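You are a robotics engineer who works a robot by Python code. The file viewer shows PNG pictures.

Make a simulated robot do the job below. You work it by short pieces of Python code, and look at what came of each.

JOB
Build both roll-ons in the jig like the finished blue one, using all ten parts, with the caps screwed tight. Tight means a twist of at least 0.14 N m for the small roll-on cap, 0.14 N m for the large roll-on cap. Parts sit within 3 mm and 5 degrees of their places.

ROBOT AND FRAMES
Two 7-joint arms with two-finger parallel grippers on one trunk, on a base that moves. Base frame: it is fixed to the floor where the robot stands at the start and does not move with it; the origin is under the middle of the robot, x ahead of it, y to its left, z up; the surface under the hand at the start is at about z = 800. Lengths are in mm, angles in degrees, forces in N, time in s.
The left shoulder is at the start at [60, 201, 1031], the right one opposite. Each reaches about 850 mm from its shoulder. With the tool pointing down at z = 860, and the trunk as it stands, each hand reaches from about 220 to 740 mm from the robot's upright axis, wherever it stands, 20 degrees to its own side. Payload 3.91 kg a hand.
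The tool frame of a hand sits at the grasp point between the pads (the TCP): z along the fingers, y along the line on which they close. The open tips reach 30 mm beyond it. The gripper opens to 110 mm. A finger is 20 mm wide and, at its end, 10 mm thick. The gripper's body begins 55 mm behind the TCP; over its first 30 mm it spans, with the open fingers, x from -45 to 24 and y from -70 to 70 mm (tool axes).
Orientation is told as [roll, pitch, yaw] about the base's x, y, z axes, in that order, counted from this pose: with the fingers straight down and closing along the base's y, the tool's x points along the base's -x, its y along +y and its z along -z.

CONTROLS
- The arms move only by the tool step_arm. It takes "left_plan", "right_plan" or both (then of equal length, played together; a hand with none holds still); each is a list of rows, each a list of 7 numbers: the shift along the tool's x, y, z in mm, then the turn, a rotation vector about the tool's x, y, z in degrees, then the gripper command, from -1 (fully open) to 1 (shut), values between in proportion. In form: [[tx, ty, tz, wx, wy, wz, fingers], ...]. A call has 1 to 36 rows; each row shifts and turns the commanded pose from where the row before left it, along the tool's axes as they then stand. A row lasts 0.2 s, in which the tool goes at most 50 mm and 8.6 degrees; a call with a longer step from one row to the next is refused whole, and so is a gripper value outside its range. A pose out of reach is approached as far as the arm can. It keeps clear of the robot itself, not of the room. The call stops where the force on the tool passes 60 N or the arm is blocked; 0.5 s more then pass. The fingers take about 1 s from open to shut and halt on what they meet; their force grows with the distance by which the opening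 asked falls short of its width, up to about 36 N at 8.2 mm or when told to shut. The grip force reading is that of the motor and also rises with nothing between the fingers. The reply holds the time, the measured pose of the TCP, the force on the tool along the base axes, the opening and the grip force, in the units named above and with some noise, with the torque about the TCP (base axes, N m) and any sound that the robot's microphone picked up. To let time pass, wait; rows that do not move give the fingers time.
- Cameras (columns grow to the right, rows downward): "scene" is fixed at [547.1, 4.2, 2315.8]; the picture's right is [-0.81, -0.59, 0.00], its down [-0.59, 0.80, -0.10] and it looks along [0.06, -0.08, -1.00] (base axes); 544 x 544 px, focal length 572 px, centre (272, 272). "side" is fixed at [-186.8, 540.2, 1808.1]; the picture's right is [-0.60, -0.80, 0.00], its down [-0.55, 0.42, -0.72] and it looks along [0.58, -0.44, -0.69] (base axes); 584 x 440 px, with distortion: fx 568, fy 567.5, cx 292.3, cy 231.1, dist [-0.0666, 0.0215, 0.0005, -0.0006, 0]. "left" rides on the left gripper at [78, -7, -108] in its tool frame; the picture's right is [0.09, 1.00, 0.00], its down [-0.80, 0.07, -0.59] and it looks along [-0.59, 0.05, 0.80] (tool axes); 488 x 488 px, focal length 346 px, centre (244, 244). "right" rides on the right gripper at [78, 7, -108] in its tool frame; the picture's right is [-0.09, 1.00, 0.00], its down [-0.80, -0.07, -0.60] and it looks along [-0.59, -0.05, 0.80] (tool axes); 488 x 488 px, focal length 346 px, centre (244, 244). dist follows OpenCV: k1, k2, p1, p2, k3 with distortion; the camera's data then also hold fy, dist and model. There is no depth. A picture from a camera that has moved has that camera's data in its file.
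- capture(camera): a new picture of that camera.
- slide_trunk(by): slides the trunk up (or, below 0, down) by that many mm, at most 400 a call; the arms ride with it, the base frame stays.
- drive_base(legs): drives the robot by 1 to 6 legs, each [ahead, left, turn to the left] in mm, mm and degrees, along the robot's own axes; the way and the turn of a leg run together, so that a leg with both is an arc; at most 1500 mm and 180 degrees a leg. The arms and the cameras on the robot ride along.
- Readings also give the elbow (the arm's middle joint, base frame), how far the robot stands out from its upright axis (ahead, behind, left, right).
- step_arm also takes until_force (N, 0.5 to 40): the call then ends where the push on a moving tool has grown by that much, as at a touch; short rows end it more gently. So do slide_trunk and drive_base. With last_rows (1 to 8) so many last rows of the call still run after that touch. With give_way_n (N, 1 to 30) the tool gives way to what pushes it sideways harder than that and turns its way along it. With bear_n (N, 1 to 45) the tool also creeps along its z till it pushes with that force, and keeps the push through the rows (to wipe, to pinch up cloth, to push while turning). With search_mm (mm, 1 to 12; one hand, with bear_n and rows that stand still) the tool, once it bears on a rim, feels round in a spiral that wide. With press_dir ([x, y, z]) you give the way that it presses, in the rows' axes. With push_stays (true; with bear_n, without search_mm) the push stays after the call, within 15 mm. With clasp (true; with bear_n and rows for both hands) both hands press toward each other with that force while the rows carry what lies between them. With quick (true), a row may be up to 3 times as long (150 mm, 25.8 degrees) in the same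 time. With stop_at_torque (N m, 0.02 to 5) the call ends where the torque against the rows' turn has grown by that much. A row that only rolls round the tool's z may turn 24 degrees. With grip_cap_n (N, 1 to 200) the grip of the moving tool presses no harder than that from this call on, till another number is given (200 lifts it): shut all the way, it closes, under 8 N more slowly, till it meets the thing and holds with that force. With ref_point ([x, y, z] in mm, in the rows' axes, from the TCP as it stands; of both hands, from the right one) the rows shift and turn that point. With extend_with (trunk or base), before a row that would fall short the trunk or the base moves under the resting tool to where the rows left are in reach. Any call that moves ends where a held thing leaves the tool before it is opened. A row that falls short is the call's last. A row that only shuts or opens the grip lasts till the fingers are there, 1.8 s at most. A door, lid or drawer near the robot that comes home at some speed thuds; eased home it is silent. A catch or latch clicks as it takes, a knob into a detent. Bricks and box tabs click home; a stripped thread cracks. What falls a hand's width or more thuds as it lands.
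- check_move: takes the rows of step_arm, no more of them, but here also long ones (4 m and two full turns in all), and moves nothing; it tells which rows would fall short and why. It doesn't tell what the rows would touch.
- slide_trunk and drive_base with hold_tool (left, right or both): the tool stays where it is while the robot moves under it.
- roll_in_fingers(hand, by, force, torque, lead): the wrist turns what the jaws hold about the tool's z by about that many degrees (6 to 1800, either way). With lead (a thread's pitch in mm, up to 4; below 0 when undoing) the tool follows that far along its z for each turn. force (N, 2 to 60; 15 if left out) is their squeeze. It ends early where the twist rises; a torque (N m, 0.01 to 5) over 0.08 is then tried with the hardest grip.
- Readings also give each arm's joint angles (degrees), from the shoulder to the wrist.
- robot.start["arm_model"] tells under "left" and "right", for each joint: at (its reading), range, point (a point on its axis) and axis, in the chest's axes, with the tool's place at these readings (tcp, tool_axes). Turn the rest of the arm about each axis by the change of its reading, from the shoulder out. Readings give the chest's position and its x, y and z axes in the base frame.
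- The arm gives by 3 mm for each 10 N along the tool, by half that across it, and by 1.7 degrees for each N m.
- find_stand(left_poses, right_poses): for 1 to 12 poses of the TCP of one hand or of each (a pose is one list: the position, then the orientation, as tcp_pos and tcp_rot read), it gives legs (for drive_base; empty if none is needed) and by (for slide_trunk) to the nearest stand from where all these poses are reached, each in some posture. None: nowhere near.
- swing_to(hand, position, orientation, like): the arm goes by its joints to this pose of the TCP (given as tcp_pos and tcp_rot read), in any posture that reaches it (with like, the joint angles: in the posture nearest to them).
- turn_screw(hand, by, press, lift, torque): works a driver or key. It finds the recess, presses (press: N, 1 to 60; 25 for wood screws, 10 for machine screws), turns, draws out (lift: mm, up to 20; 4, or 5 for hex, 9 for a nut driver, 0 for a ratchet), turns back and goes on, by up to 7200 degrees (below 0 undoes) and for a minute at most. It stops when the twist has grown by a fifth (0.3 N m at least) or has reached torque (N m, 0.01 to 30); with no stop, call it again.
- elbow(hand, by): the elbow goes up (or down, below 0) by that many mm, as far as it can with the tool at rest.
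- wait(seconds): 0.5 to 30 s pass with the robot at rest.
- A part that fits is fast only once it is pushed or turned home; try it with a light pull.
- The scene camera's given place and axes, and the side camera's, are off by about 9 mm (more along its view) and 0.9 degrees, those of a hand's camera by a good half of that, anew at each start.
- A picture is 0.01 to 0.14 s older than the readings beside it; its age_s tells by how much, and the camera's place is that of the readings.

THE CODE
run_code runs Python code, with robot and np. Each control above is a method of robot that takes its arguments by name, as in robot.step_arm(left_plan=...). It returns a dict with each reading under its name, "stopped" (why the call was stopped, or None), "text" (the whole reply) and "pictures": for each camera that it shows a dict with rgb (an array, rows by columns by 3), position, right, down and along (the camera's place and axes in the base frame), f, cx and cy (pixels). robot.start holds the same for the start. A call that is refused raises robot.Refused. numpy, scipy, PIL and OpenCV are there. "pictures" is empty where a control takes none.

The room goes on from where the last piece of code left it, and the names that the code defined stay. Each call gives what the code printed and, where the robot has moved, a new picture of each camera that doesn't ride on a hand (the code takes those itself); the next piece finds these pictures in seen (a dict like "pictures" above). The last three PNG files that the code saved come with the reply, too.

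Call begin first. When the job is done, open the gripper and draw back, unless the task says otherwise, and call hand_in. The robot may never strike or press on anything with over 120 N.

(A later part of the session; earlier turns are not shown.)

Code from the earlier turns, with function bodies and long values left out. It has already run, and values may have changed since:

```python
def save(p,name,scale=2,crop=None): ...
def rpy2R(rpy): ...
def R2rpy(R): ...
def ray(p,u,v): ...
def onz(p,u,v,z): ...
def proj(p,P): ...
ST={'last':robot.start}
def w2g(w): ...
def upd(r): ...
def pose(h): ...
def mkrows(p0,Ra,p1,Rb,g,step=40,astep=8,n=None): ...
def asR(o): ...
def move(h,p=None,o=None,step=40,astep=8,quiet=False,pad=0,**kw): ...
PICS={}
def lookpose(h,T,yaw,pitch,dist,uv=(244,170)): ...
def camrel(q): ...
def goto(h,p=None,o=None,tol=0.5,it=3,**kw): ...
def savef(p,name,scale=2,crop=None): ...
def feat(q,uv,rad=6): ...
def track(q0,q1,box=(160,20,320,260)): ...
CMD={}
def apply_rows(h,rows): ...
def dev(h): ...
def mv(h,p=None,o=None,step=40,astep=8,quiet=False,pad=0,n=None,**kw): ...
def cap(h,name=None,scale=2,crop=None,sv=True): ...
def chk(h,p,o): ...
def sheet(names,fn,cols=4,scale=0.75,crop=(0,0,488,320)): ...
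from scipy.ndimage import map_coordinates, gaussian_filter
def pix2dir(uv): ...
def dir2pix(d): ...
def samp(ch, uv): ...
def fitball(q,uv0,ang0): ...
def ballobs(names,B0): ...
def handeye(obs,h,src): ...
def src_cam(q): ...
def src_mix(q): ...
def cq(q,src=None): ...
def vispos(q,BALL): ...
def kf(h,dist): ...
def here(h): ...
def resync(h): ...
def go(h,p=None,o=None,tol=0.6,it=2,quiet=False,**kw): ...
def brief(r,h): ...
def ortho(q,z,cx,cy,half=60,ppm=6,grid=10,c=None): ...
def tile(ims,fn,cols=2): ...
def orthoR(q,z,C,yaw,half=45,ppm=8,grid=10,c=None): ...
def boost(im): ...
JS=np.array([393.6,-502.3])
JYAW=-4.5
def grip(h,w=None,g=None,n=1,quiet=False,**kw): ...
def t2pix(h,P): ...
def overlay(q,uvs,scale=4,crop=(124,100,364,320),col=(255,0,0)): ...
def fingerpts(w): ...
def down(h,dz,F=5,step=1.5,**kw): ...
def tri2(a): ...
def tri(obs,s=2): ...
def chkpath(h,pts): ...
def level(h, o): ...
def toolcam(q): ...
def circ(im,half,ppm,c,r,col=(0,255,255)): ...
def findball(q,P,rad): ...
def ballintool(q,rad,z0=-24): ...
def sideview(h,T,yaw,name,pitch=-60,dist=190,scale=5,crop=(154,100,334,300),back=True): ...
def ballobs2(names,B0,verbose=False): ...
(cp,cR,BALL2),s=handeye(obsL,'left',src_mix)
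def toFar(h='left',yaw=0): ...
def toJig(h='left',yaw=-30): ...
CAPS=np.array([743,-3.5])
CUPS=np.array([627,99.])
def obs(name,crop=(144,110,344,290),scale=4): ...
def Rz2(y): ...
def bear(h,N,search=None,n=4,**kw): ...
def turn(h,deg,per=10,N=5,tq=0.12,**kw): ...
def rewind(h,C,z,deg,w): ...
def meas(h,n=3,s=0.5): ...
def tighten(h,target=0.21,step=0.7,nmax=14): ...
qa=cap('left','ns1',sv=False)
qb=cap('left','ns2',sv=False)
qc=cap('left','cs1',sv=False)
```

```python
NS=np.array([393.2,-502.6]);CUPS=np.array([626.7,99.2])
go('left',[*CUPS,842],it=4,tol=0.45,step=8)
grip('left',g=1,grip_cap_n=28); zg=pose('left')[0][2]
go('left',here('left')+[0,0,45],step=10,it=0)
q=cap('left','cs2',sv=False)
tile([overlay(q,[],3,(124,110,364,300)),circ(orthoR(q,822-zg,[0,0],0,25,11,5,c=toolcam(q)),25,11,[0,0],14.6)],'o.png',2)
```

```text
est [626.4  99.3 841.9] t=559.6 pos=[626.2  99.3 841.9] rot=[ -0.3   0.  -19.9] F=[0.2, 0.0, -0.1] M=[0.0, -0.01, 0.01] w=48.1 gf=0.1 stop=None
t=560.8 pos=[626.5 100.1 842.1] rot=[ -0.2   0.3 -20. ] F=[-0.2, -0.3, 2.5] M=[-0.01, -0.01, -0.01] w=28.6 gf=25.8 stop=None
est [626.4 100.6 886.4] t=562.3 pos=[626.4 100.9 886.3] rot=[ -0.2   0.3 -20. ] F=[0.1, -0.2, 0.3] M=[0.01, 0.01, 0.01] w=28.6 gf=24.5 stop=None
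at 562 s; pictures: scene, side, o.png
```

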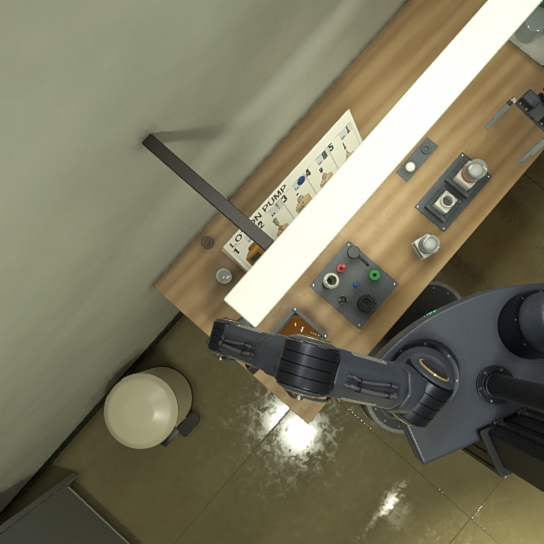

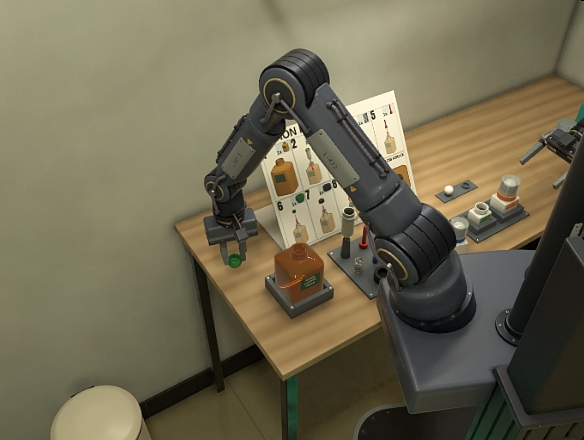

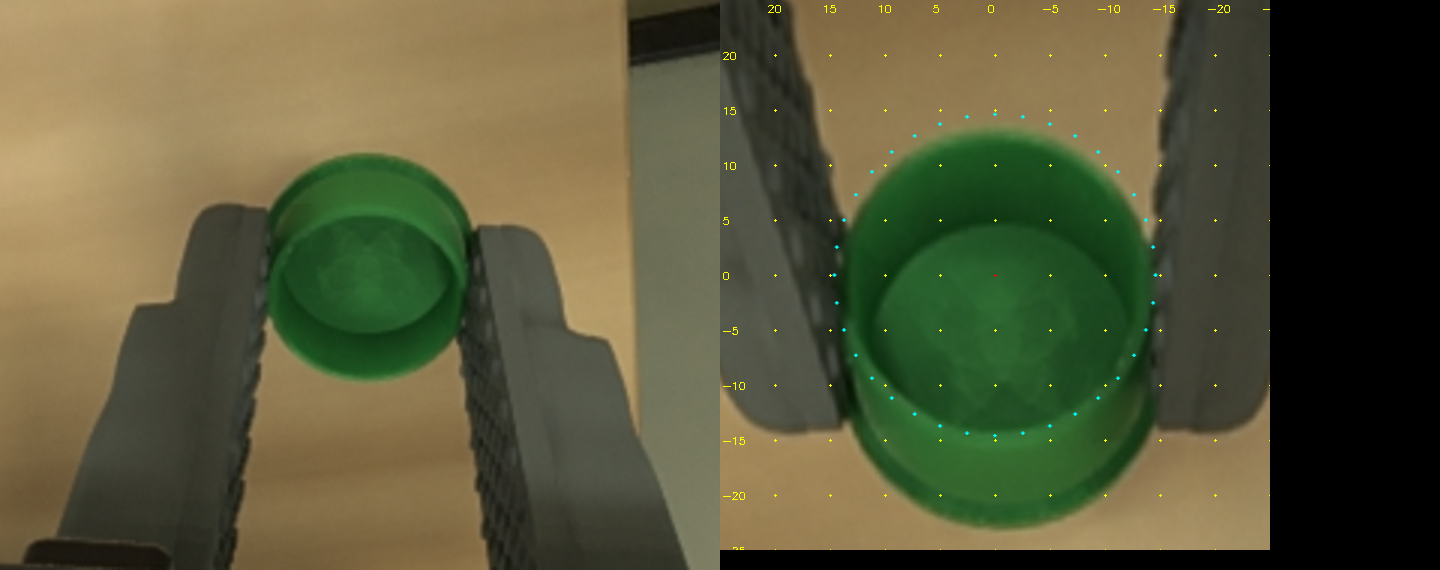

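```python
pO2,RO2=lookpose('right',[*NS,875],38,-60,275,(244,190)); print(pO2,chkpath('right',[([320,-720,930],[0,-60,70]),([270,-660,920],[0,-60,50]),(pO2,RO2)]))
for s in (-1,1): print(pO2+RO2@np.array([0,s*68,30]))
```

```text
[ 278.42 -587.12  899.97] (3, 'every row is in reach')
[ 340.76 -624.71  884.97]
[ 257.03 -517.54  884.97]
at 562 s; pictures: scene, side
```

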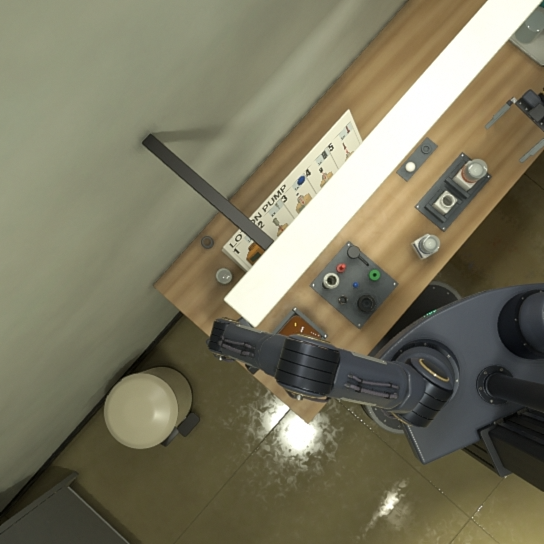

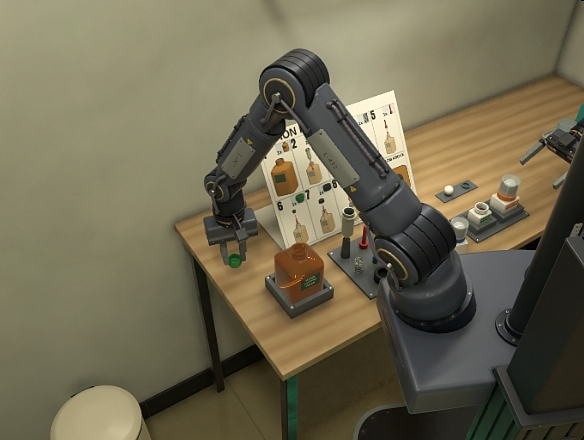

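```python
go('right',[320,-730,930],[0,-60,70],it=0,quiet=True)
go('right',[260,-670,920],[0,-60,50],it=0,quiet=True)
go('right',[258,-603,902],RO2,it=0,quiet=True)
go('right',pO2-[4,3,0],RO2,it=0,step=10); print(ST['last']['right_elbow'])
go('left',[635,100,1000],[0,0,-10],it=0,quiet=True,step=30)
toJig(yaw=-40)
YW=-52
d=Rz2(YW)@np.array([35,0])
go('left',[*(NS+d),965],[0,0,YW],it=0,quiet=True); level('left',[0,0,YW])
qa=cap('left','ns3',sv=False)
tgt=NS-Rz2(YW)@np.array([-0.7,-0.2])
go('left',[*tgt,950],it=0,step=15,quiet=True)
go('left',[*tgt,909],it=4,tol=0.45,step=10)
qb=cap('left','ns4',sv=False)
OC=(174,130,314,270)
tile([circ(orthoR(qa,863.5,NS,0,25,11,5),25,11,[0,0],16.6),overlay(qb,[],4,(174,130,314,270)),obs('p1',OC)],'o.png',3)
```

```text
est [ 274.4 -590.7  900.3] t=566.8 pos=[ 274.4 -590.8  900.4] rot=[  0.2 -59.4  38.4] F=[-0.5, 0.0, 0.2] M=[0.01, 0.0, -0.01] w=109.6 gf=0.1 stop=None
[-75.6, -695.0, 1235.3]
est [ 393.3 -503.7  908.4] t=580.1 pos=[ 392.9 -504.2  908. ] rot=[ -0.1   0.1 -51.8] F=[-0.6, 0.1, 0.2] M=[-0.01, 0.01, 0.04] w=28.6 gf=24.8 stop=None
at 580 s; pictures: scene, side, o.png
```

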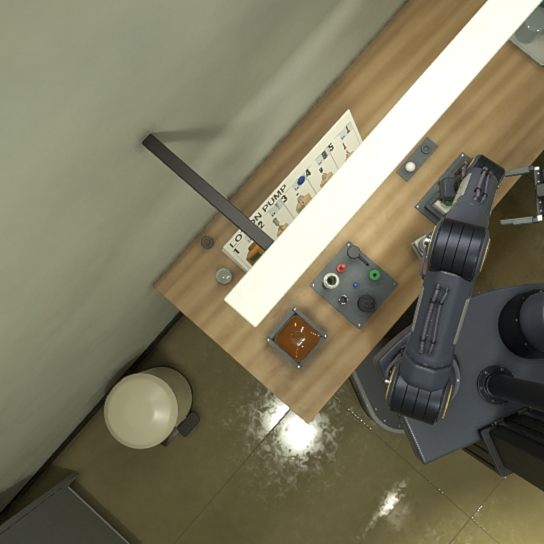

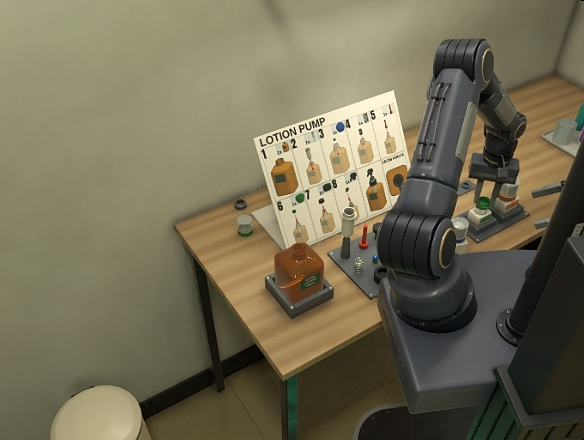

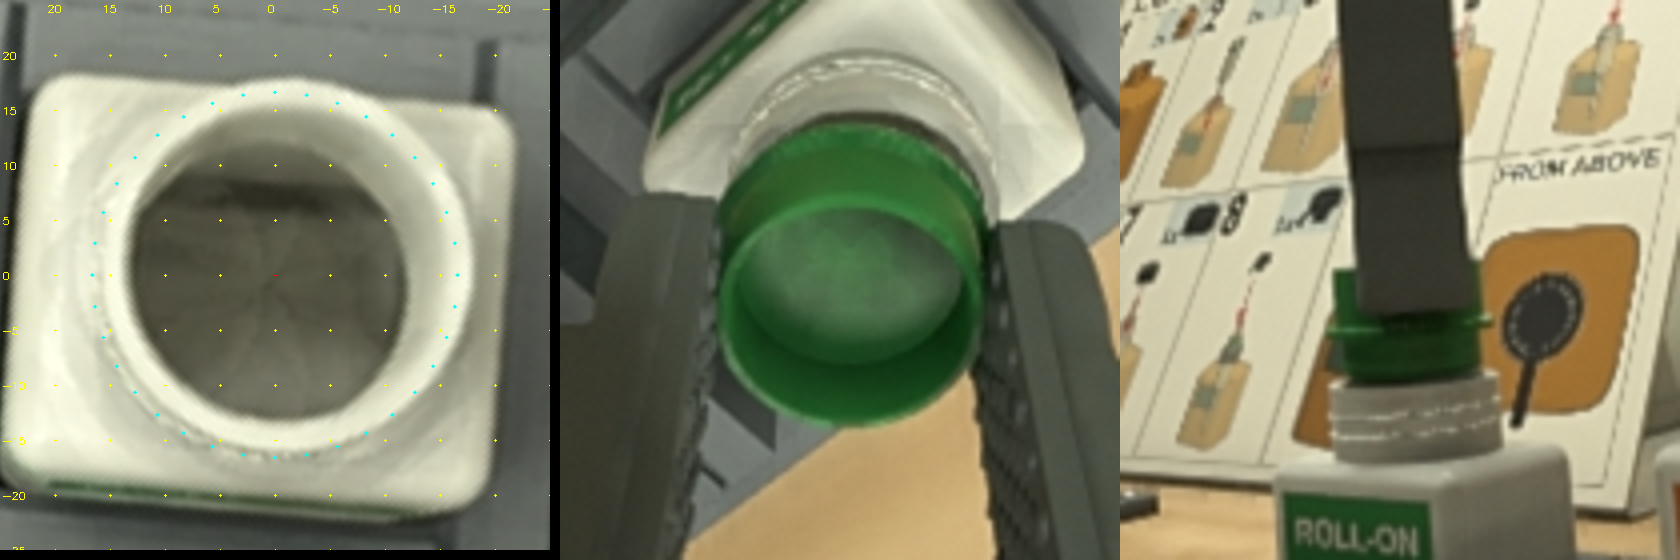

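```python
r=down('left',14,F=5,step=0.6)
qb=cap('left','ns5',sv=False)
tile([overlay(qb,[],4,(174,130,314,270)),obs('p2',OC)],'o.png',2)
```

```text
t=584.9 pos=[ 393.6 -503.3  900.4] rot=[  0.    0.2 -51.8] F=[0.6, 1.0, -1.0] M=[0.08, -0.01, 0.03] w=28.6 gf=24.7 stop=stopped in row 21 (left  heard: snap
at 585 s; pictures: scene, side, o.png
```

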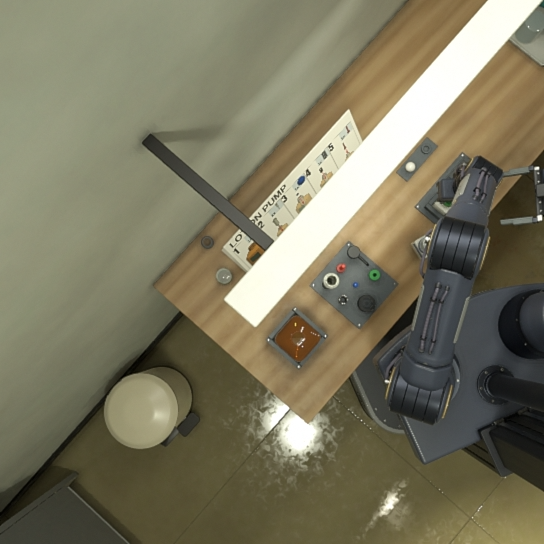

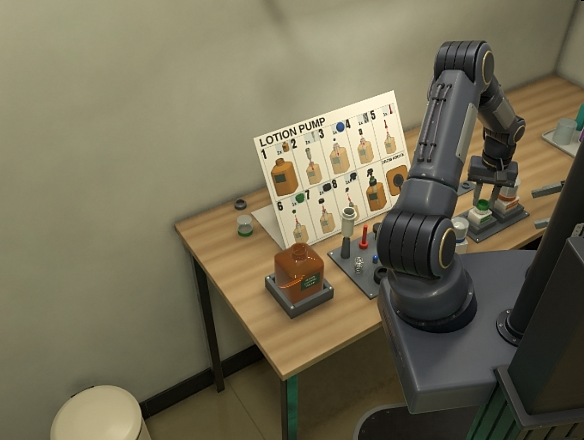

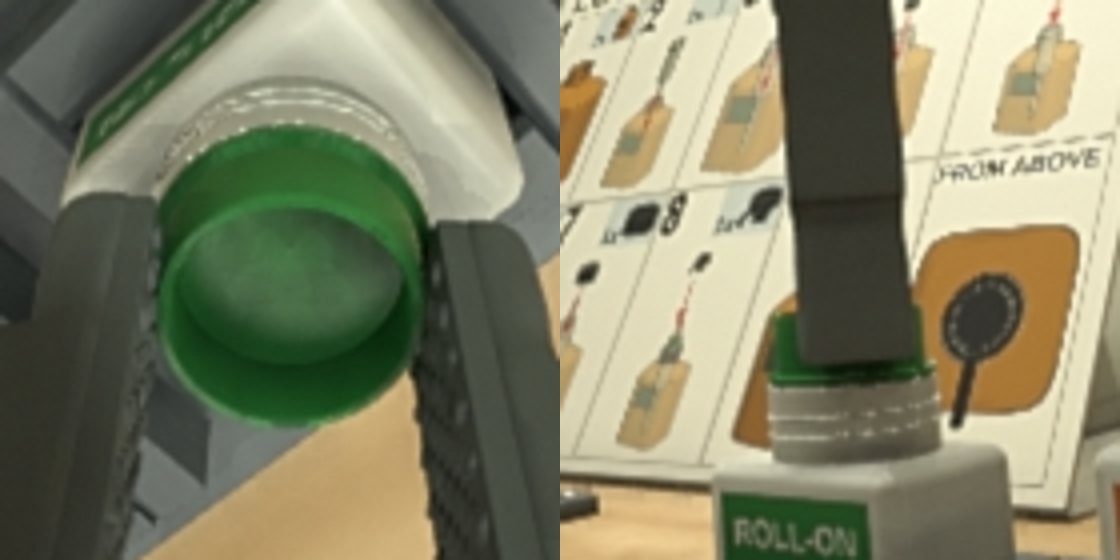

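```python
r=down('left',8,F=14,step=0.7); a=obs('p3',OC)
mv('left',CMD['left'][0]+[0,0,5],step=1.5); b=obs('p4',OC)
r=down('left',10,F=6,step=1)
grip('left',44)
go('left',here('left')+[0,0,65],it=0,step=15,quiet=True); c=obs('p5',OC)
tile([a,b,c],'o.png',3)
PS=BALL2['S'][0]
go('left',[PS[0]-15,PS[1],960],[0,0,-30],it=0,quiet=True)
go('left',[PS[0],PS[1],885],[0,0,-30],it=1,step=20)
q=cap('left','bb6',2); print(findball(q,PS,12.62),PS)
```

```text
t=587.2 pos=[ 392.6 -503.8  898.3] rot=[  0.1   0.5 -51.8] F=[0.5, 1.4, 2.7] M=[0.08, -0.02, 0.04] w=28.6 gf=24.7 stop=stopped in row 9 (left h
dev [-0.2  0.4 -0.2] [ 0.3 -0.3  0.2] t=588.1 pos=[ 392.4 -503.4  903.1] rot=[  0.4   0.1 -51.8] F=[0.4, 1.2, -0.7] M=[0.11, -0.11, 0.0] w=28.6 gf=24.3 stop=None
t=590.5 pos=[ 393.8 -504.3  898.5] rot=[  0.3   0.1 -51.8] F=[1.0, 1.0, -0.1] M=[0.05, -0.01, 0.02] w=28.6 gf=24.3 stop=stopped in row 9 (left h
t=591.4 pos=[ 392.2 -504.   899.4] rot=[  0.4   0.2 -51.8] F=[-0.6, 0.0, 0.7] M=[0.03, 0.01, 0.03] w=44.0 gf=0.1 stop=None
est [ 521.2 -532.5  886.5] t=595.9 pos=[ 521.1 -532.5  887.3] rot=[  0.1   0.3 -30. ] F=[0.2, 0.3, 0.7] M=[0.0, -0.02, 0.0] w=44.0 gf=0.0 stop=None
(array([ 520.59, -532.52,  824.31]), np.float64(0.08920217285621453), 72) [ 521.51 -532.6   821.22]
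at 596 s; pictures: scene, side, o.png, bb6.png
```

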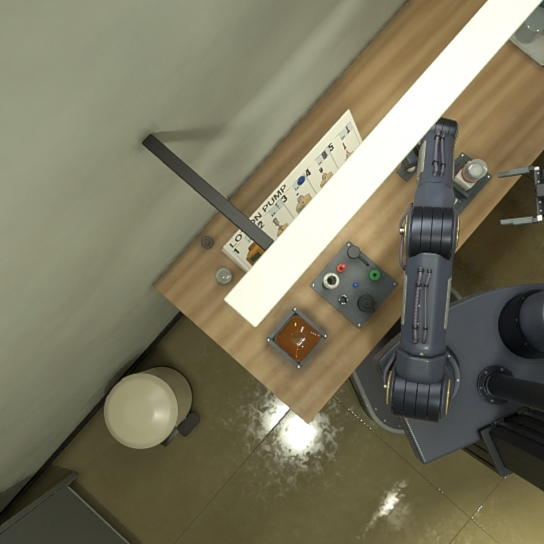

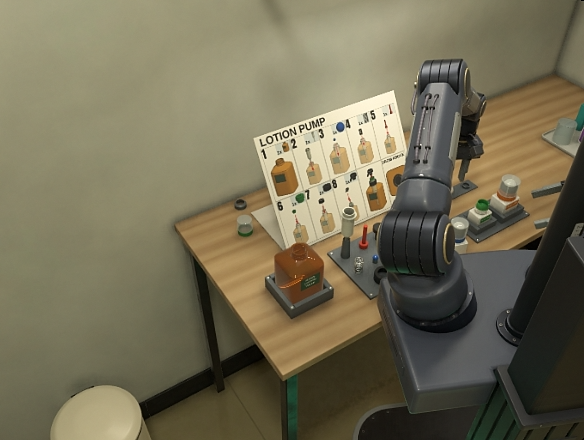

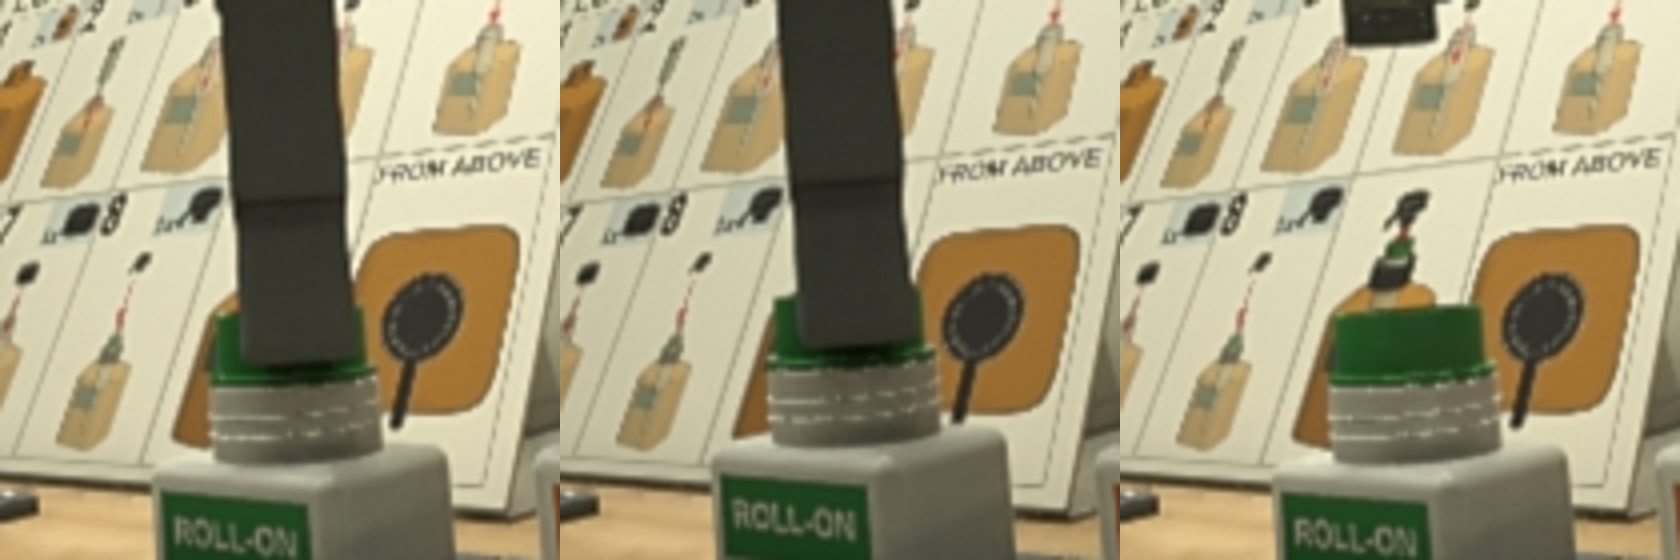

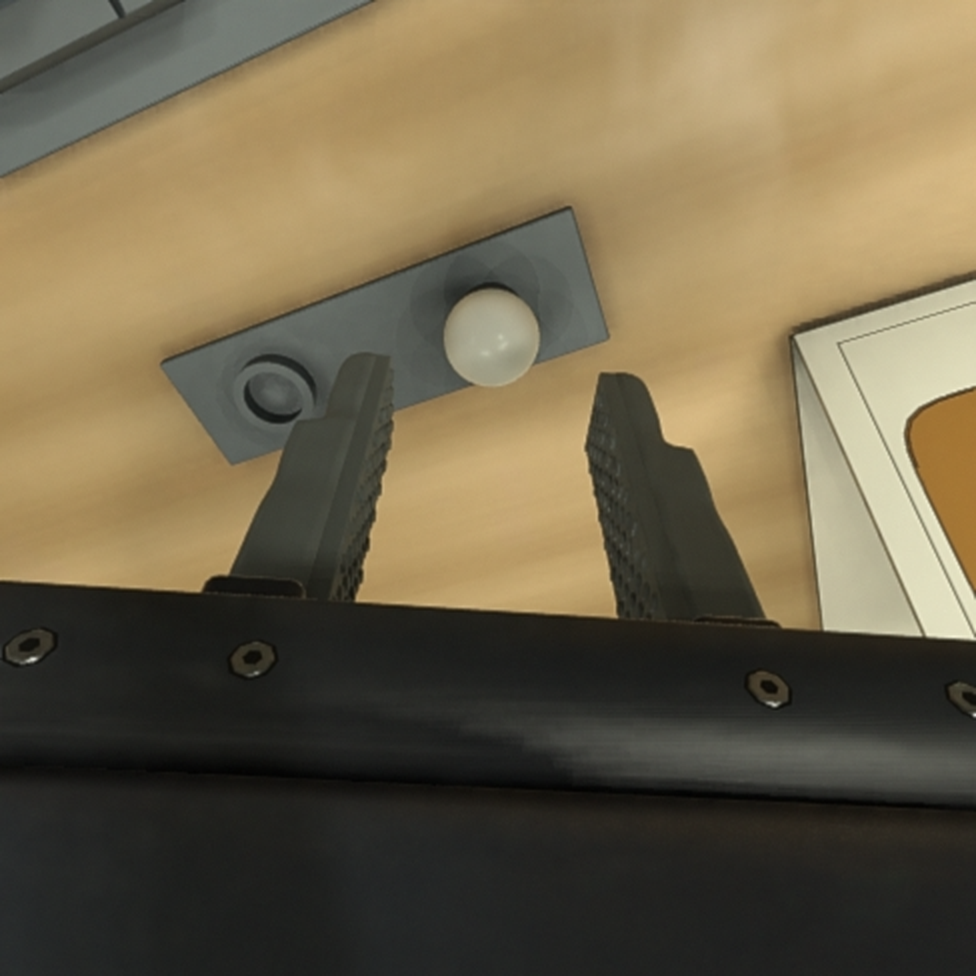

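```python
grip('left',38,quiet=True)
go('left',[521.5,-532.7,846.3],step=8,it=4,tol=0.5)
grip('left',g=1,grip_cap_n=12)
go('left',[521.5,-532.7,875],step=8,it=0)
q=cap('left','bb7',sv=False); bt=ballintool(q,12.6); print(bt)
assert 22<ST['last']['left_grip_width']<27
go('left',[515,-530,965],step=25,it=0,quiet=True)
YW=-52
NS=np.array([393.0,-503.2])
go('left',[*(NS+Rz2(YW)@np.array([30,0])),965],[0,0,YW],step=25,it=0,quiet=True); level('left',[0,0,YW])
qa=cap('left','bb8',sv=False)
go('left',[*NS,955],it=0,step=15,quiet=True)
go('left',[*NS,922],it=4,tol=0.5,step=10)
qb=cap('left','bb9',sv=False)
tile([circ(orthoR(qa,879,NS,0,25,11,5),25,11,[0,0],14.4),overlay(qb,[],4,(174,130,314,270)),obs('p6',OC)],'o.png',3)
```

```text
est [ 521.7 -532.6  846. ] t=599.5 pos=[ 521.9 -532.5  845.8] rot=[  0.1   0.4 -29.9] F=[0.2, -0.6, 0.2] M=[0.03, 0.0, 0.02] w=38.0 gf=0.2 stop=None
t=601.1 pos=[ 520.7 -533.5  846.7] rot=[  0.1   0.1 -30. ] F=[0.0, -0.7, 1.0] M=[-0.04, -0.02, -0.03] w=24.1 gf=9.6 stop=None
est [ 521.2 -532.7  874.8] t=602.3 pos=[ 521.1 -532.7  874.7] rot=[  0.1   0.1 -30. ] F=[0.4, 0.1, 0.4] M=[-0.01, -0.02, 0.01] w=24.1 gf=9.2 stop=None
(array([ -2.36,  -0.09, -19.21]), np.float64(0.3045390970296552), 72)
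est [ 393.7 -503.4  921.6] t=609.9 pos=[ 394.2 -503.5  921.4] rot=[  0.1  -0.2 -52.1] F=[0.3, 0.0, 0.0] M=[0.03, -0.03, -0.03] w=24.1 gf=9.6 stop=None
at 610 s; pictures: scene, side, o.png
```

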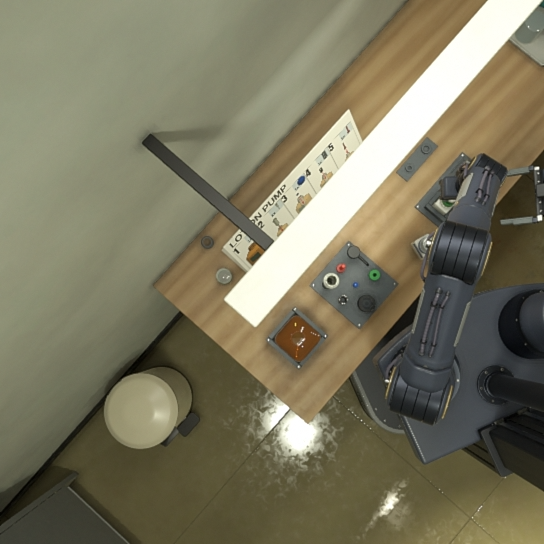

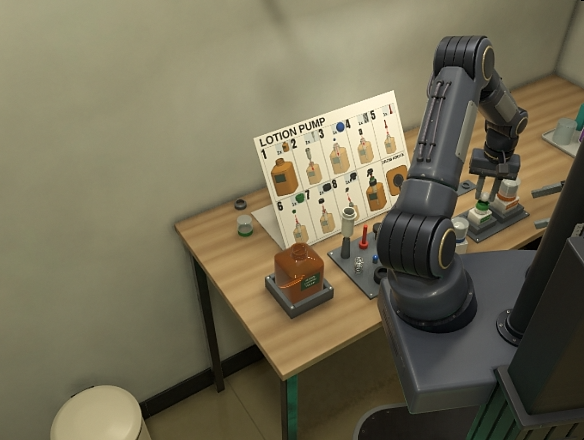

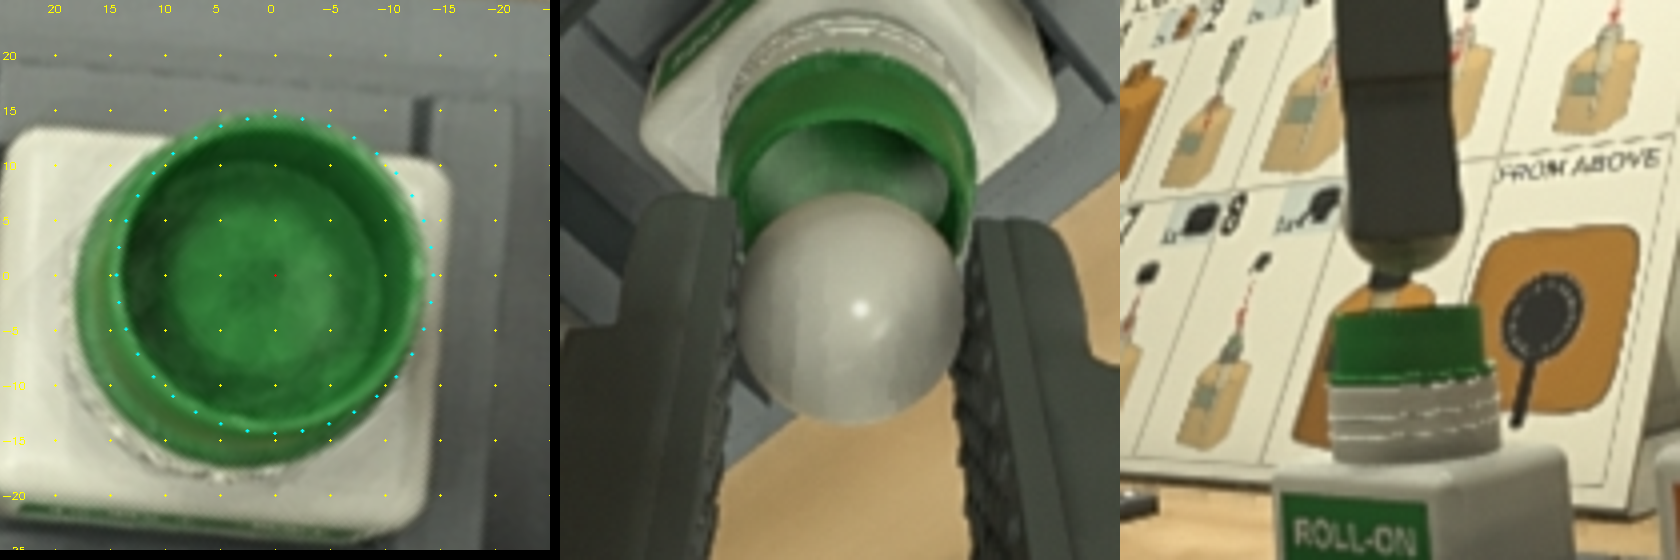

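```python
NS=np.array([393.3,-502.9])
mv('left',CMD['left'][0]+[-0.4,0.5,0],quiet=True)
r=down('left',18,F=2.5,step=0.9)
a=obs('p7',OC)
mv('left',CMD['left'][0]+[0,0,0.8],quiet=True)
grip('left',31); grip('left',46,n=2)
b=obs('p8',OC)
go('left',here('left')+[0,0,50],it=0,step=15,quiet=True)
qb=cap('left','bb10',sv=False)
tile([a,b,overlay(qb,[],4,(174,70,314,210))],'o.png',3)
```

```text
t=614.3 pos=[ 393.1 -501.8  908.6] rot=[  0.1  -0.2 -52.1] F=[0.8, 0.7, -0.2] M=[0.04, -0.01, -0.01] w=24.1 gf=9.3 stop=stopped in row 17 (left 
t=615.7 pos=[ 392.9 -503.6  910.1] rot=[  0.1  -0.1 -52.1] F=[0.2, 0.1, -0.5] M=[0.02, 0.01, 0.01] w=31.0 gf=0.1 stop=None
t=616.5 pos=[ 395.  -501.7  909.1] rot=[  0.2   0.1 -52. ] F=[-0.3, 0.1, 0.2] M=[-0.05, -0.02, -0.03] w=46.3 gf=0.1 stop=None
at 618 s; pictures: scene, side, o.png
```

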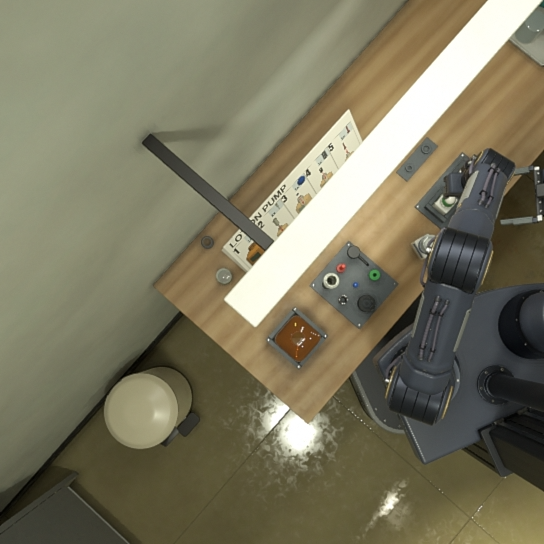

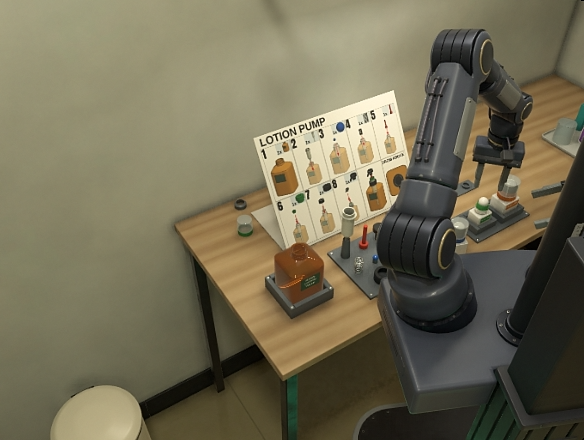

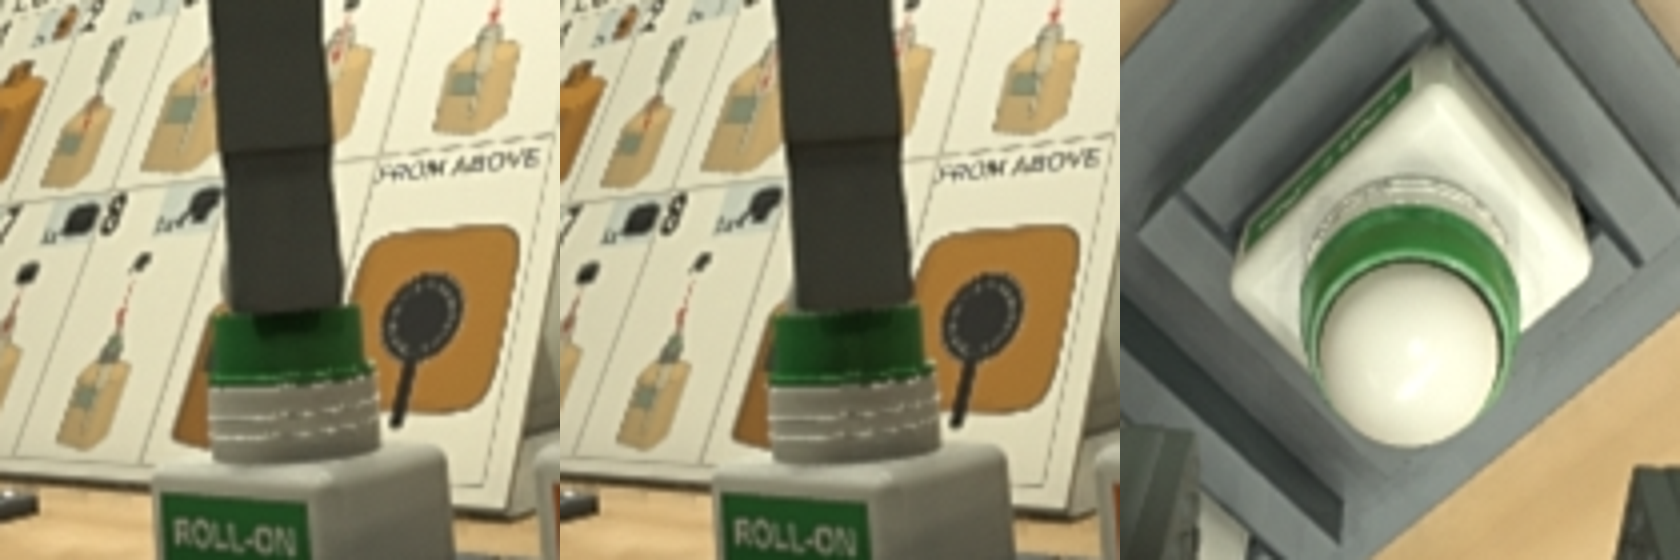

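```python
qb=PICS['bb10']; print(findball(qb,np.array([*NS,880.]),12.6))
go('left',[420,-490,1020],[0,0,-30],it=0,quiet=True)
toFar()
grip('left',110,quiet=True)
go('left',[640,130,1040],[0,-45,-55],it=0); cap('left','w1'); print(ST['last']['left_elbow'])
go('left',[760,140,1040],[0,-40,-100],it=0); cap('left','w2'); print(ST['last']['left_elbow'])
go('left',[740,130,1000],[0,0,-30],it=0,quiet=True)
```

```text
(array([ 393.34, -502.68,  878.52]), np.float64(0.11785841745464926), 72)
[379.9, -214.6, 1384.9] [349.7, -41.8, 1444.7] [303.9, 51.5, 1443.9] [405.9, 18.4, 1413.9] 
est [ 643.6  129.4 1041.4] t=628.4 pos=[ 643.9  129.3 1041.5] rot=[  0.1 -45.1 -55. ] F=[-0.4, 0.3, -0.2] M=[0.01, -0.02, -0.03] w=109.8 gf=0.0 stop=None
[389.7, 94.9, 1397.7]
est [ 760.3  139.6 1039.5] t=630.4 pos=[ 760.3  139.6 1039.4] rot=[ -0.1 -40.3 -99.9] F=[0.4, -0.3, 0.0] M=[0.03, 0.0, 0.0] w=109.8 gf=0.1 stop=None
[514.4, 116.8, 1243.7]
at 633 s; pictures: scene, side, w1.png, w2.png
```

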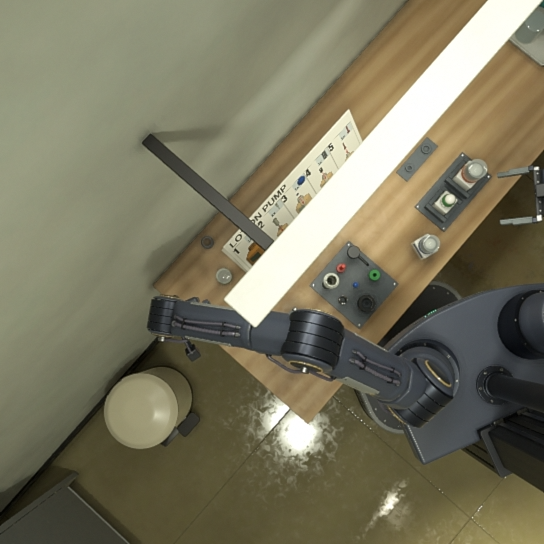

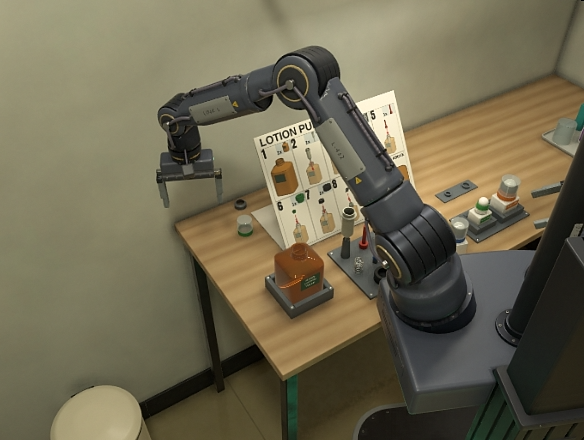

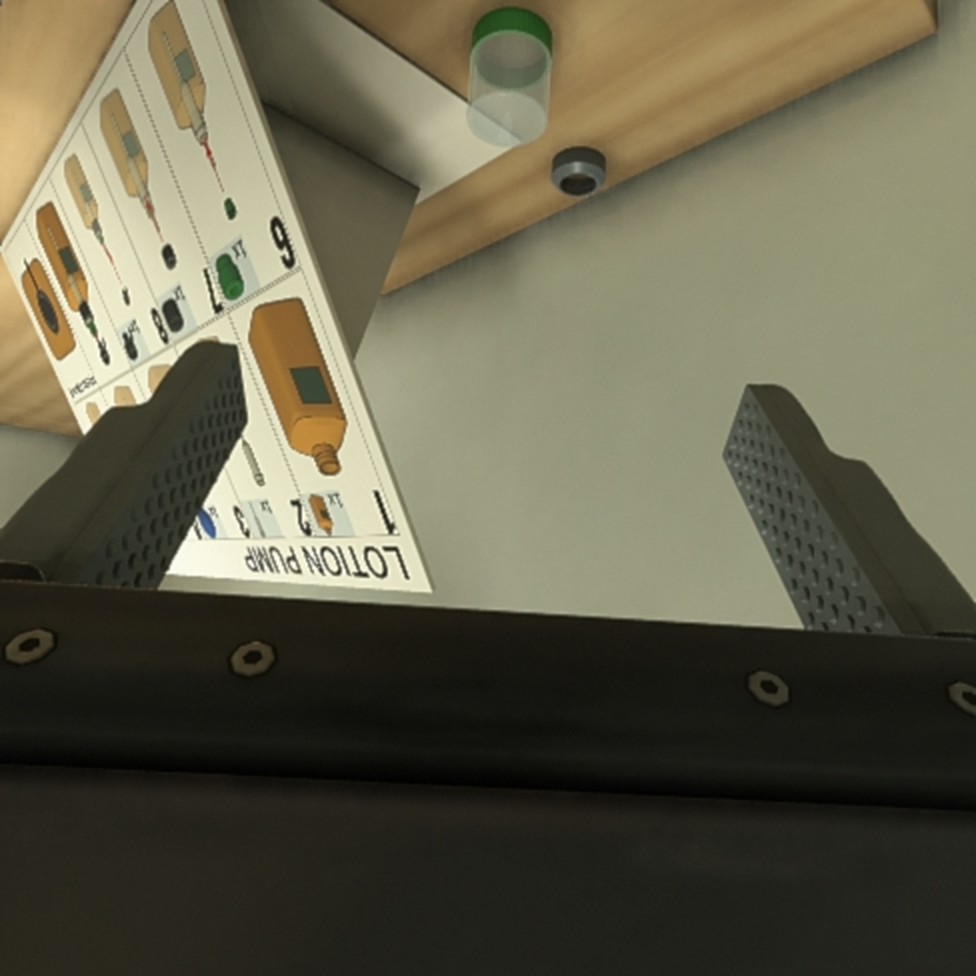

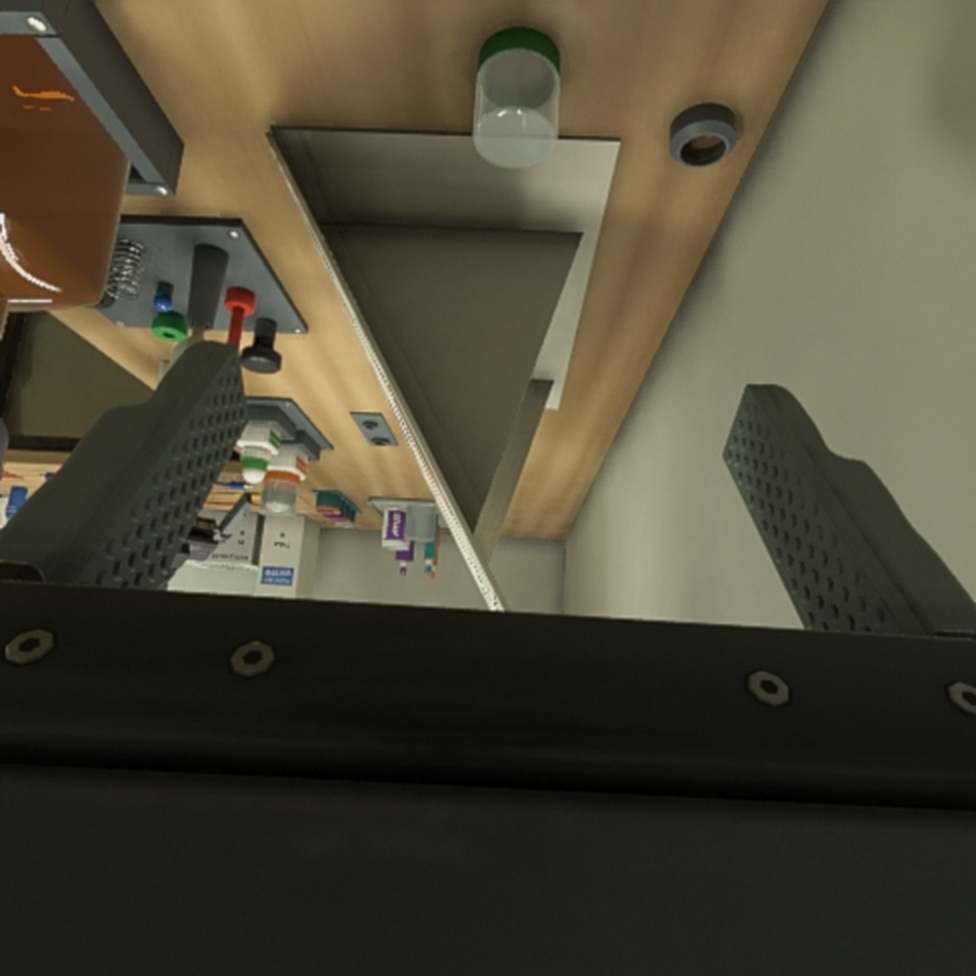

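```python
print('foot front',onz(cq(PICS['w2']),271/2,127/2,802),'foot back',onz(cq(PICS['w2']),620/2,140/2,803))
nB=np.array([np.sin(np.radians(4.5)),np.cos(np.radians(4.5)),0]); P0=np.array([794.2,-55.3,803])
o,d=ray(cq(PICS['w1']),433/2,591/2); BT=o+d*((P0-o)@nB)/(d@nB); print('top corner',BT)
o,d=ray(cq(PICS['w1']),222/2,0); BB=o+d*((P0-o)@nB)/(d@nB); print('low',BB)
print('capS',tri([('w1',508,118),('w2',516,137)]),'ringS',tri([('w1',579,181),('w2',704,149),('f2',146,279),('f3',563,468)]))
BF=np.array([602,-40,800.]); uB=(BT-BF)/np.linalg.norm(BT-BF); LB=np.linalg.norm(BT-BF); wB=np.cross(uB,nB); wB/=np.linalg.norm(wB)
def dboard(P):
    Q=P-BF; a=Q@uB;b=Q@nB;c=Q@wB
    return np.sqrt(np.clip(np.maximum(-a,a-LB),0,None)**2+np.clip(b,0,None)**2+np.clip(abs(c)-5,0,None)**2)
def dwall(P): return (873.2+0.0815*P[...,1]-P[...,0])*0.997
def handpts(w):
    pts=[];g=lambda a,b,n:np.linspace(a,b,n)
    for x in g(-10,10,2):
        for s in(-1,1):
            for z in g(-55,30,6): pts.append([x,s*(w/2+(10 if z>10 else 16)),z,0])
    for x in g(-24,24,3):
        for y in g(-70,70,7):
            for z in g(-85,-55,3): pts.append([x,y,z,0])
    for y in g(-50,50,5):
        for z in g(-115,-55,4): pts.append([-45,y,z,0]); pts.append([24,y,z,0])
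    for z in g(-205,-120,5): pts.append([0,0,z,48])
    pts.append([85,-7,-118,32])
    return np.array(pts,float)
def clear(T,Rt,w,elb=None):
    hp=handpts(w); P=T+hp[:,:3]@Rt.T; r=hp[:,3]
    W=T-205*Rt[:,2]
    if elb is None:
        S=np.array([243,-47,1126.]);D=np.linalg.norm(W-S);u=(W-S)/D
        a=(337**2-312**2+D*D)/(2*D);hh=np.sqrt(max(337**2-a*a,0));up=np.array([0,0,1.])-u*u[2];up/=np.linalg.norm(up);elb=S+u*a+up*hh
    fa=W+np.linspace(0,1,12)[:,None]*(np.array(elb)-W)
    return dict(wall=(dwall(P)-r).min().round(),board=(dboard(P)-r).min().round(),fore=(dboard(fa)-48).min().round(),table=(P[:,2]-r-800).min().round(1),elb=np.round(elb))
def tcp_for(P,Rt,off): return np.asarray(P,float)-Rt@np.array(off,float)
RINGS=np.array([834.5,-47.3])
for yw in (-30,-40,-50):
    for th in (-25,-32,-40):
        Rt=rpy2R([0,th,yw]); s,c=np.sin(np.radians(-th)),np.cos(np.radians(-th))
        corner=np.array([*(RINGS-3*np.array([np.cos(np.radians(yw)),np.sin(np.radians(yw))])),801.2])
        T=tcp_for(corner,Rt,[10,0,30]); print(yw,th,T.round(1),clear(T,Rt,46))
for yw in (-60,-94):
    for th in (-15,-25):
        Rt=rpy2R([0,th,yw]); T=tcp_for([*CAPS,828],Rt,[0,0,18]); print('cap',yw,th,T.round(1),clear(T,Rt,56))
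```

```text
foot front [606.79 -37.05 802.  ] foot back [794.74 -53.91 803.  ]
top corner [ 753.25  -52.08 1064.82]
low [621.72 -41.73 830.56]
capS (array([744.6,  -4.6, 841.3]), [0.3, 0.3]) ringS (array([836.5, -50.6, 813. ]), [0.9, 1.0, 0.4, 2.0])
-30 -25 [828.8 -44.  832.6] {'wall': np.float64(3.0), 'board': np.float64(5.0), 'fore': np.float64(0.0), 'table': np.float64(1.2), 'elb': array([ 553.,  -19., 1256.])}
-30 -32 [825.5 -42.1 831.9] {'wall': np.float64(8.0), 'board': np.float64(12.0), 'fore': np.float64(13.0), 'table': np.float64(1.2), 'elb': array([ 550.,  -10., 1259.])}
-30 -40 [821.8 -40.  830.6] {'wall': np.float64(9.0), 'board': np.float64(20.0), 'fore': np.float64(26.0), 'table': np.float64(1.2), 'elb': array([ 550.,    1., 1256.])}
-40 -25 [829.4 -43.  832.6] {'wall': np.float64(-3.0), 'board': np.float64(21.0), 'fore': np.float64(13.0), 'table': np.float64(1.2), 'elb': array([ 555.,  -11., 1249.])}
-40 -32 [826.5 -40.6 831.9] {'wall': np.float64(4.0), 'board': np.float64(30.0), 'fore': np.float64(28.0), 'table': np.float64(1.2), 'elb': array([ 552.,    0., 1251.])}
-40 -40 [823.3 -37.9 830.6] {'wall': np.float64(6.0), 'board': np.float64(40.0), 'fore': np.float64(45.0), 'table': np.float64(1.2), 'elb': array([ 552.,   13., 1247.])}
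-50 -25 [830.2 -42.2 832.6] {'wall': np.float64(-9.0), 'board': np.float64(36.0), 'fore': np.float64(22.0), 'table': np.float64(1.2), 'elb': array([ 557.,   -5., 1240.])}
-50 -32 [827.8 -39.3 831.9] {'wall': np.float64(-2.0), 'board': np.float64(48.0), 'fore': np.float64(41.0), 'table': np.float64(1.2), 'elb': array([ 555.,    8., 1240.])}
-50 -40 [825.1 -36.1 830.6] {'wall': np.float64(3.0), 'board': np.float64(59.0), 'fore': np.float64(60.0), 'table': np.float64(1.2), 'elb': array([ 554.,   23., 1235.])}
cap -60 -15 [740.7   0.5 845.4] {'wall': np.float64(69.0), 'board': np.float64(9.0), 'fore': np.float64(50.0), 'table': np.float64(13.8), 'elb': array([ 530.,   10., 1293.])}
cap -60 -25 [739.2   3.1 844.3] {'wall': np.float64(77.0), 'board': np.float64(17.0), 'fore': np.float64(82.0), 'table': np.float64(12.9), 'elb': array([ 528.,   32., 1289.])}
cap -94 -15 [743.3   1.1 845.4] {'wall': np.float64(59.0), 'board': np.float64(28.0), 'fore': np.float64(55.0), 'table': np.float64(13.8), 'elb': array([ 540.,   13., 1273.])}
cap -94 -25 [743.5   4.1 844.3] {'wall': np.float64(60.0), 'board': np.float64(40.0), 'fore': np.float64(88.0), 'table': np.float64(12.9), 'elb': array([ 543.,   34., 1257.])}
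at 633 s; pictures: none, as the robot has not moved
```

```python
rows=[]
for n,us,v0,v1 in (('l1',range(310,345,5),185,220),('l2',range(278,350,8),105,145),('f1',range(305,360,6),105,140),('f2',range(315,385,6),65,105)):
    q=PICS[n];c=cq(q);g=gaussian_filter(np.asarray(q['rgb']).astype(float).mean(2),0.7)
    for u in us:
        col=g[v0:v1,u]; k0=np.argmin(col); dd=np.diff(col[k0:k0+14]); k=np.argmax(dd); v=v0+k0+k+1
        if col[k0]>45: continue
        o,d=ray(c,u+0.5,v)
        # wall coordinate s = distance behind the table's back edge
        s0=-dwall(o); ds=-dwall(o+d)-s0
        rows.append((n,s0,o[2],ds/d[2]))
A=np.array([[1,-r[3]] for r in rows]);b=np.array([r[1]-r[2]*r[3] for r in rows])
x=np.linalg.lstsq(A,b,rcond=None)[0]; print('wall behind edge, height',x,(A@x-b).round(0))
RINGS=np.array([836.3,-49.5])
for yw in (-28,-34):
    for th in (-40,-45):
        Rt=rpy2R([0,th,yw])
        corner=np.array([*(RINGS-3*np.array([np.cos(np.radians(yw)),np.sin(np.radians(yw))])),801.2])
        T=tcp_for(corner,Rt,[10,0,30]); hp=handpts(42);P=T+hp[:,:3]@Rt.T
        print(yw,th,T.round(1),clear(T,Rt,42),hp[np.argmin(dwall(P)-hp[:,3])],hp[np.argmin(dboard(P)-hp[:,3])])
```

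```text
wall behind edge, height [ 6.91 90.36] [-3. -0. -1. -2.  0. -1. -1.  3.  1.  2.  3.  1.  2.  3.  1.  2. -1. -0. -0. -0.  0.  0.  1. -2. -2. -2. -1. -0. -0.  0.  1. -2. -1. -1. -0. -0.  0.  1.]
-28 -40 [823.4 -42.6 830.6] {'wall': np.float64(9.0), 'board': np.float64(14.0), 'fore': np.float64(19.0), 'table': np.float64(1.2), 'elb': array([ 551.,   -3., 1257.])} [-10.  31.  30.   0.] [   0.      0.   -183.75   48.  ]
-28 -45 [821.2 -41.5 829.5] {'wall': np.float64(10.0), 'board': np.float64(17.0), 'fore': np.float64(26.0), 'table': np.float64(1.2), 'elb': array([ 552.,    3., 1252.])} [-10.  31.  30.   0.] [   0.     0.  -162.5   48. ]
-34 -40 [824.2 -41.3 830.6] {'wall': np.float64(7.0), 'board': np.float64(26.0), 'fore': np.float64(32.0), 'table': np.float64(1.2), 'elb': array([ 551.,    5., 1252.])} [-10.  31.  30.   0.] [   0.     0.  -162.5   48. ]
-34 -45 [822.1 -39.9 829.5] {'wall': np.float64(8.0), 'board': np.float64(31.0), 'fore': np.float64(41.0), 'table': np.float64(1.2), 'elb': array([ 552.,   12., 1247.])} [-10.  31.  30.   0.] [   0.     0.  -162.5   48. ]
at 633 s; pictures: none, as the robot has not moved
```

```python
CAPS=np.array([744.3,-4.3])
Rc=rpy2R([0,-25,-94]); T=tcp_for([*CAPS,828],Rc,[0,0,18]); print(T,clear(T,Rc,56))
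pre=T-Rc[:,2]*55
print(chkpath('left',[([740,100,960],Rc),(pre,Rc),(T,Rc)]))
grip('left',56,quiet=True)
go('left',[740,100,960],Rc,it=0,quiet=True); level('left',Rc)
go('left',pre,it=1,step=20); print(clear(here('left'),Rc,56,ST['last']['left_elbow']))
qa=cap('left','cp1',2)
tile([circ(orthoR(qa,z,CAPS,0,30,9,5),30,9,[0,0],rr) for z,rr in ((800.3,19.5),(843,18.7))],'o.png')
```

```text
[744.83   3.29 844.31] {'wall': np.float64(58.0), 'board': np.float64(40.0), 'fore': np.float64(87.0), 'table': np.float64(12.9), 'elb': array([ 543.,   34., 1256.])}
(5, 'every row is in reach')
est [746.4  26.6 893.9] t=641.9 pos=[746.4  26.6 893.8] rot=[  0.3 -24.8 -94.1] F=[0.0, 0.5, -0.5] M=[0.0, -0.02, 0.0] w=55.6 gf=0.0 stop=None
{'wall': np.float64(59.0), 'board': np.float64(60.0), 'fore': np.float64(115.0), 'table': np.float64(62.5), 'elb': array([ 521.,   50., 1286.])}
at 642 s; pictures: scene, side, cp1.png, o.png
```

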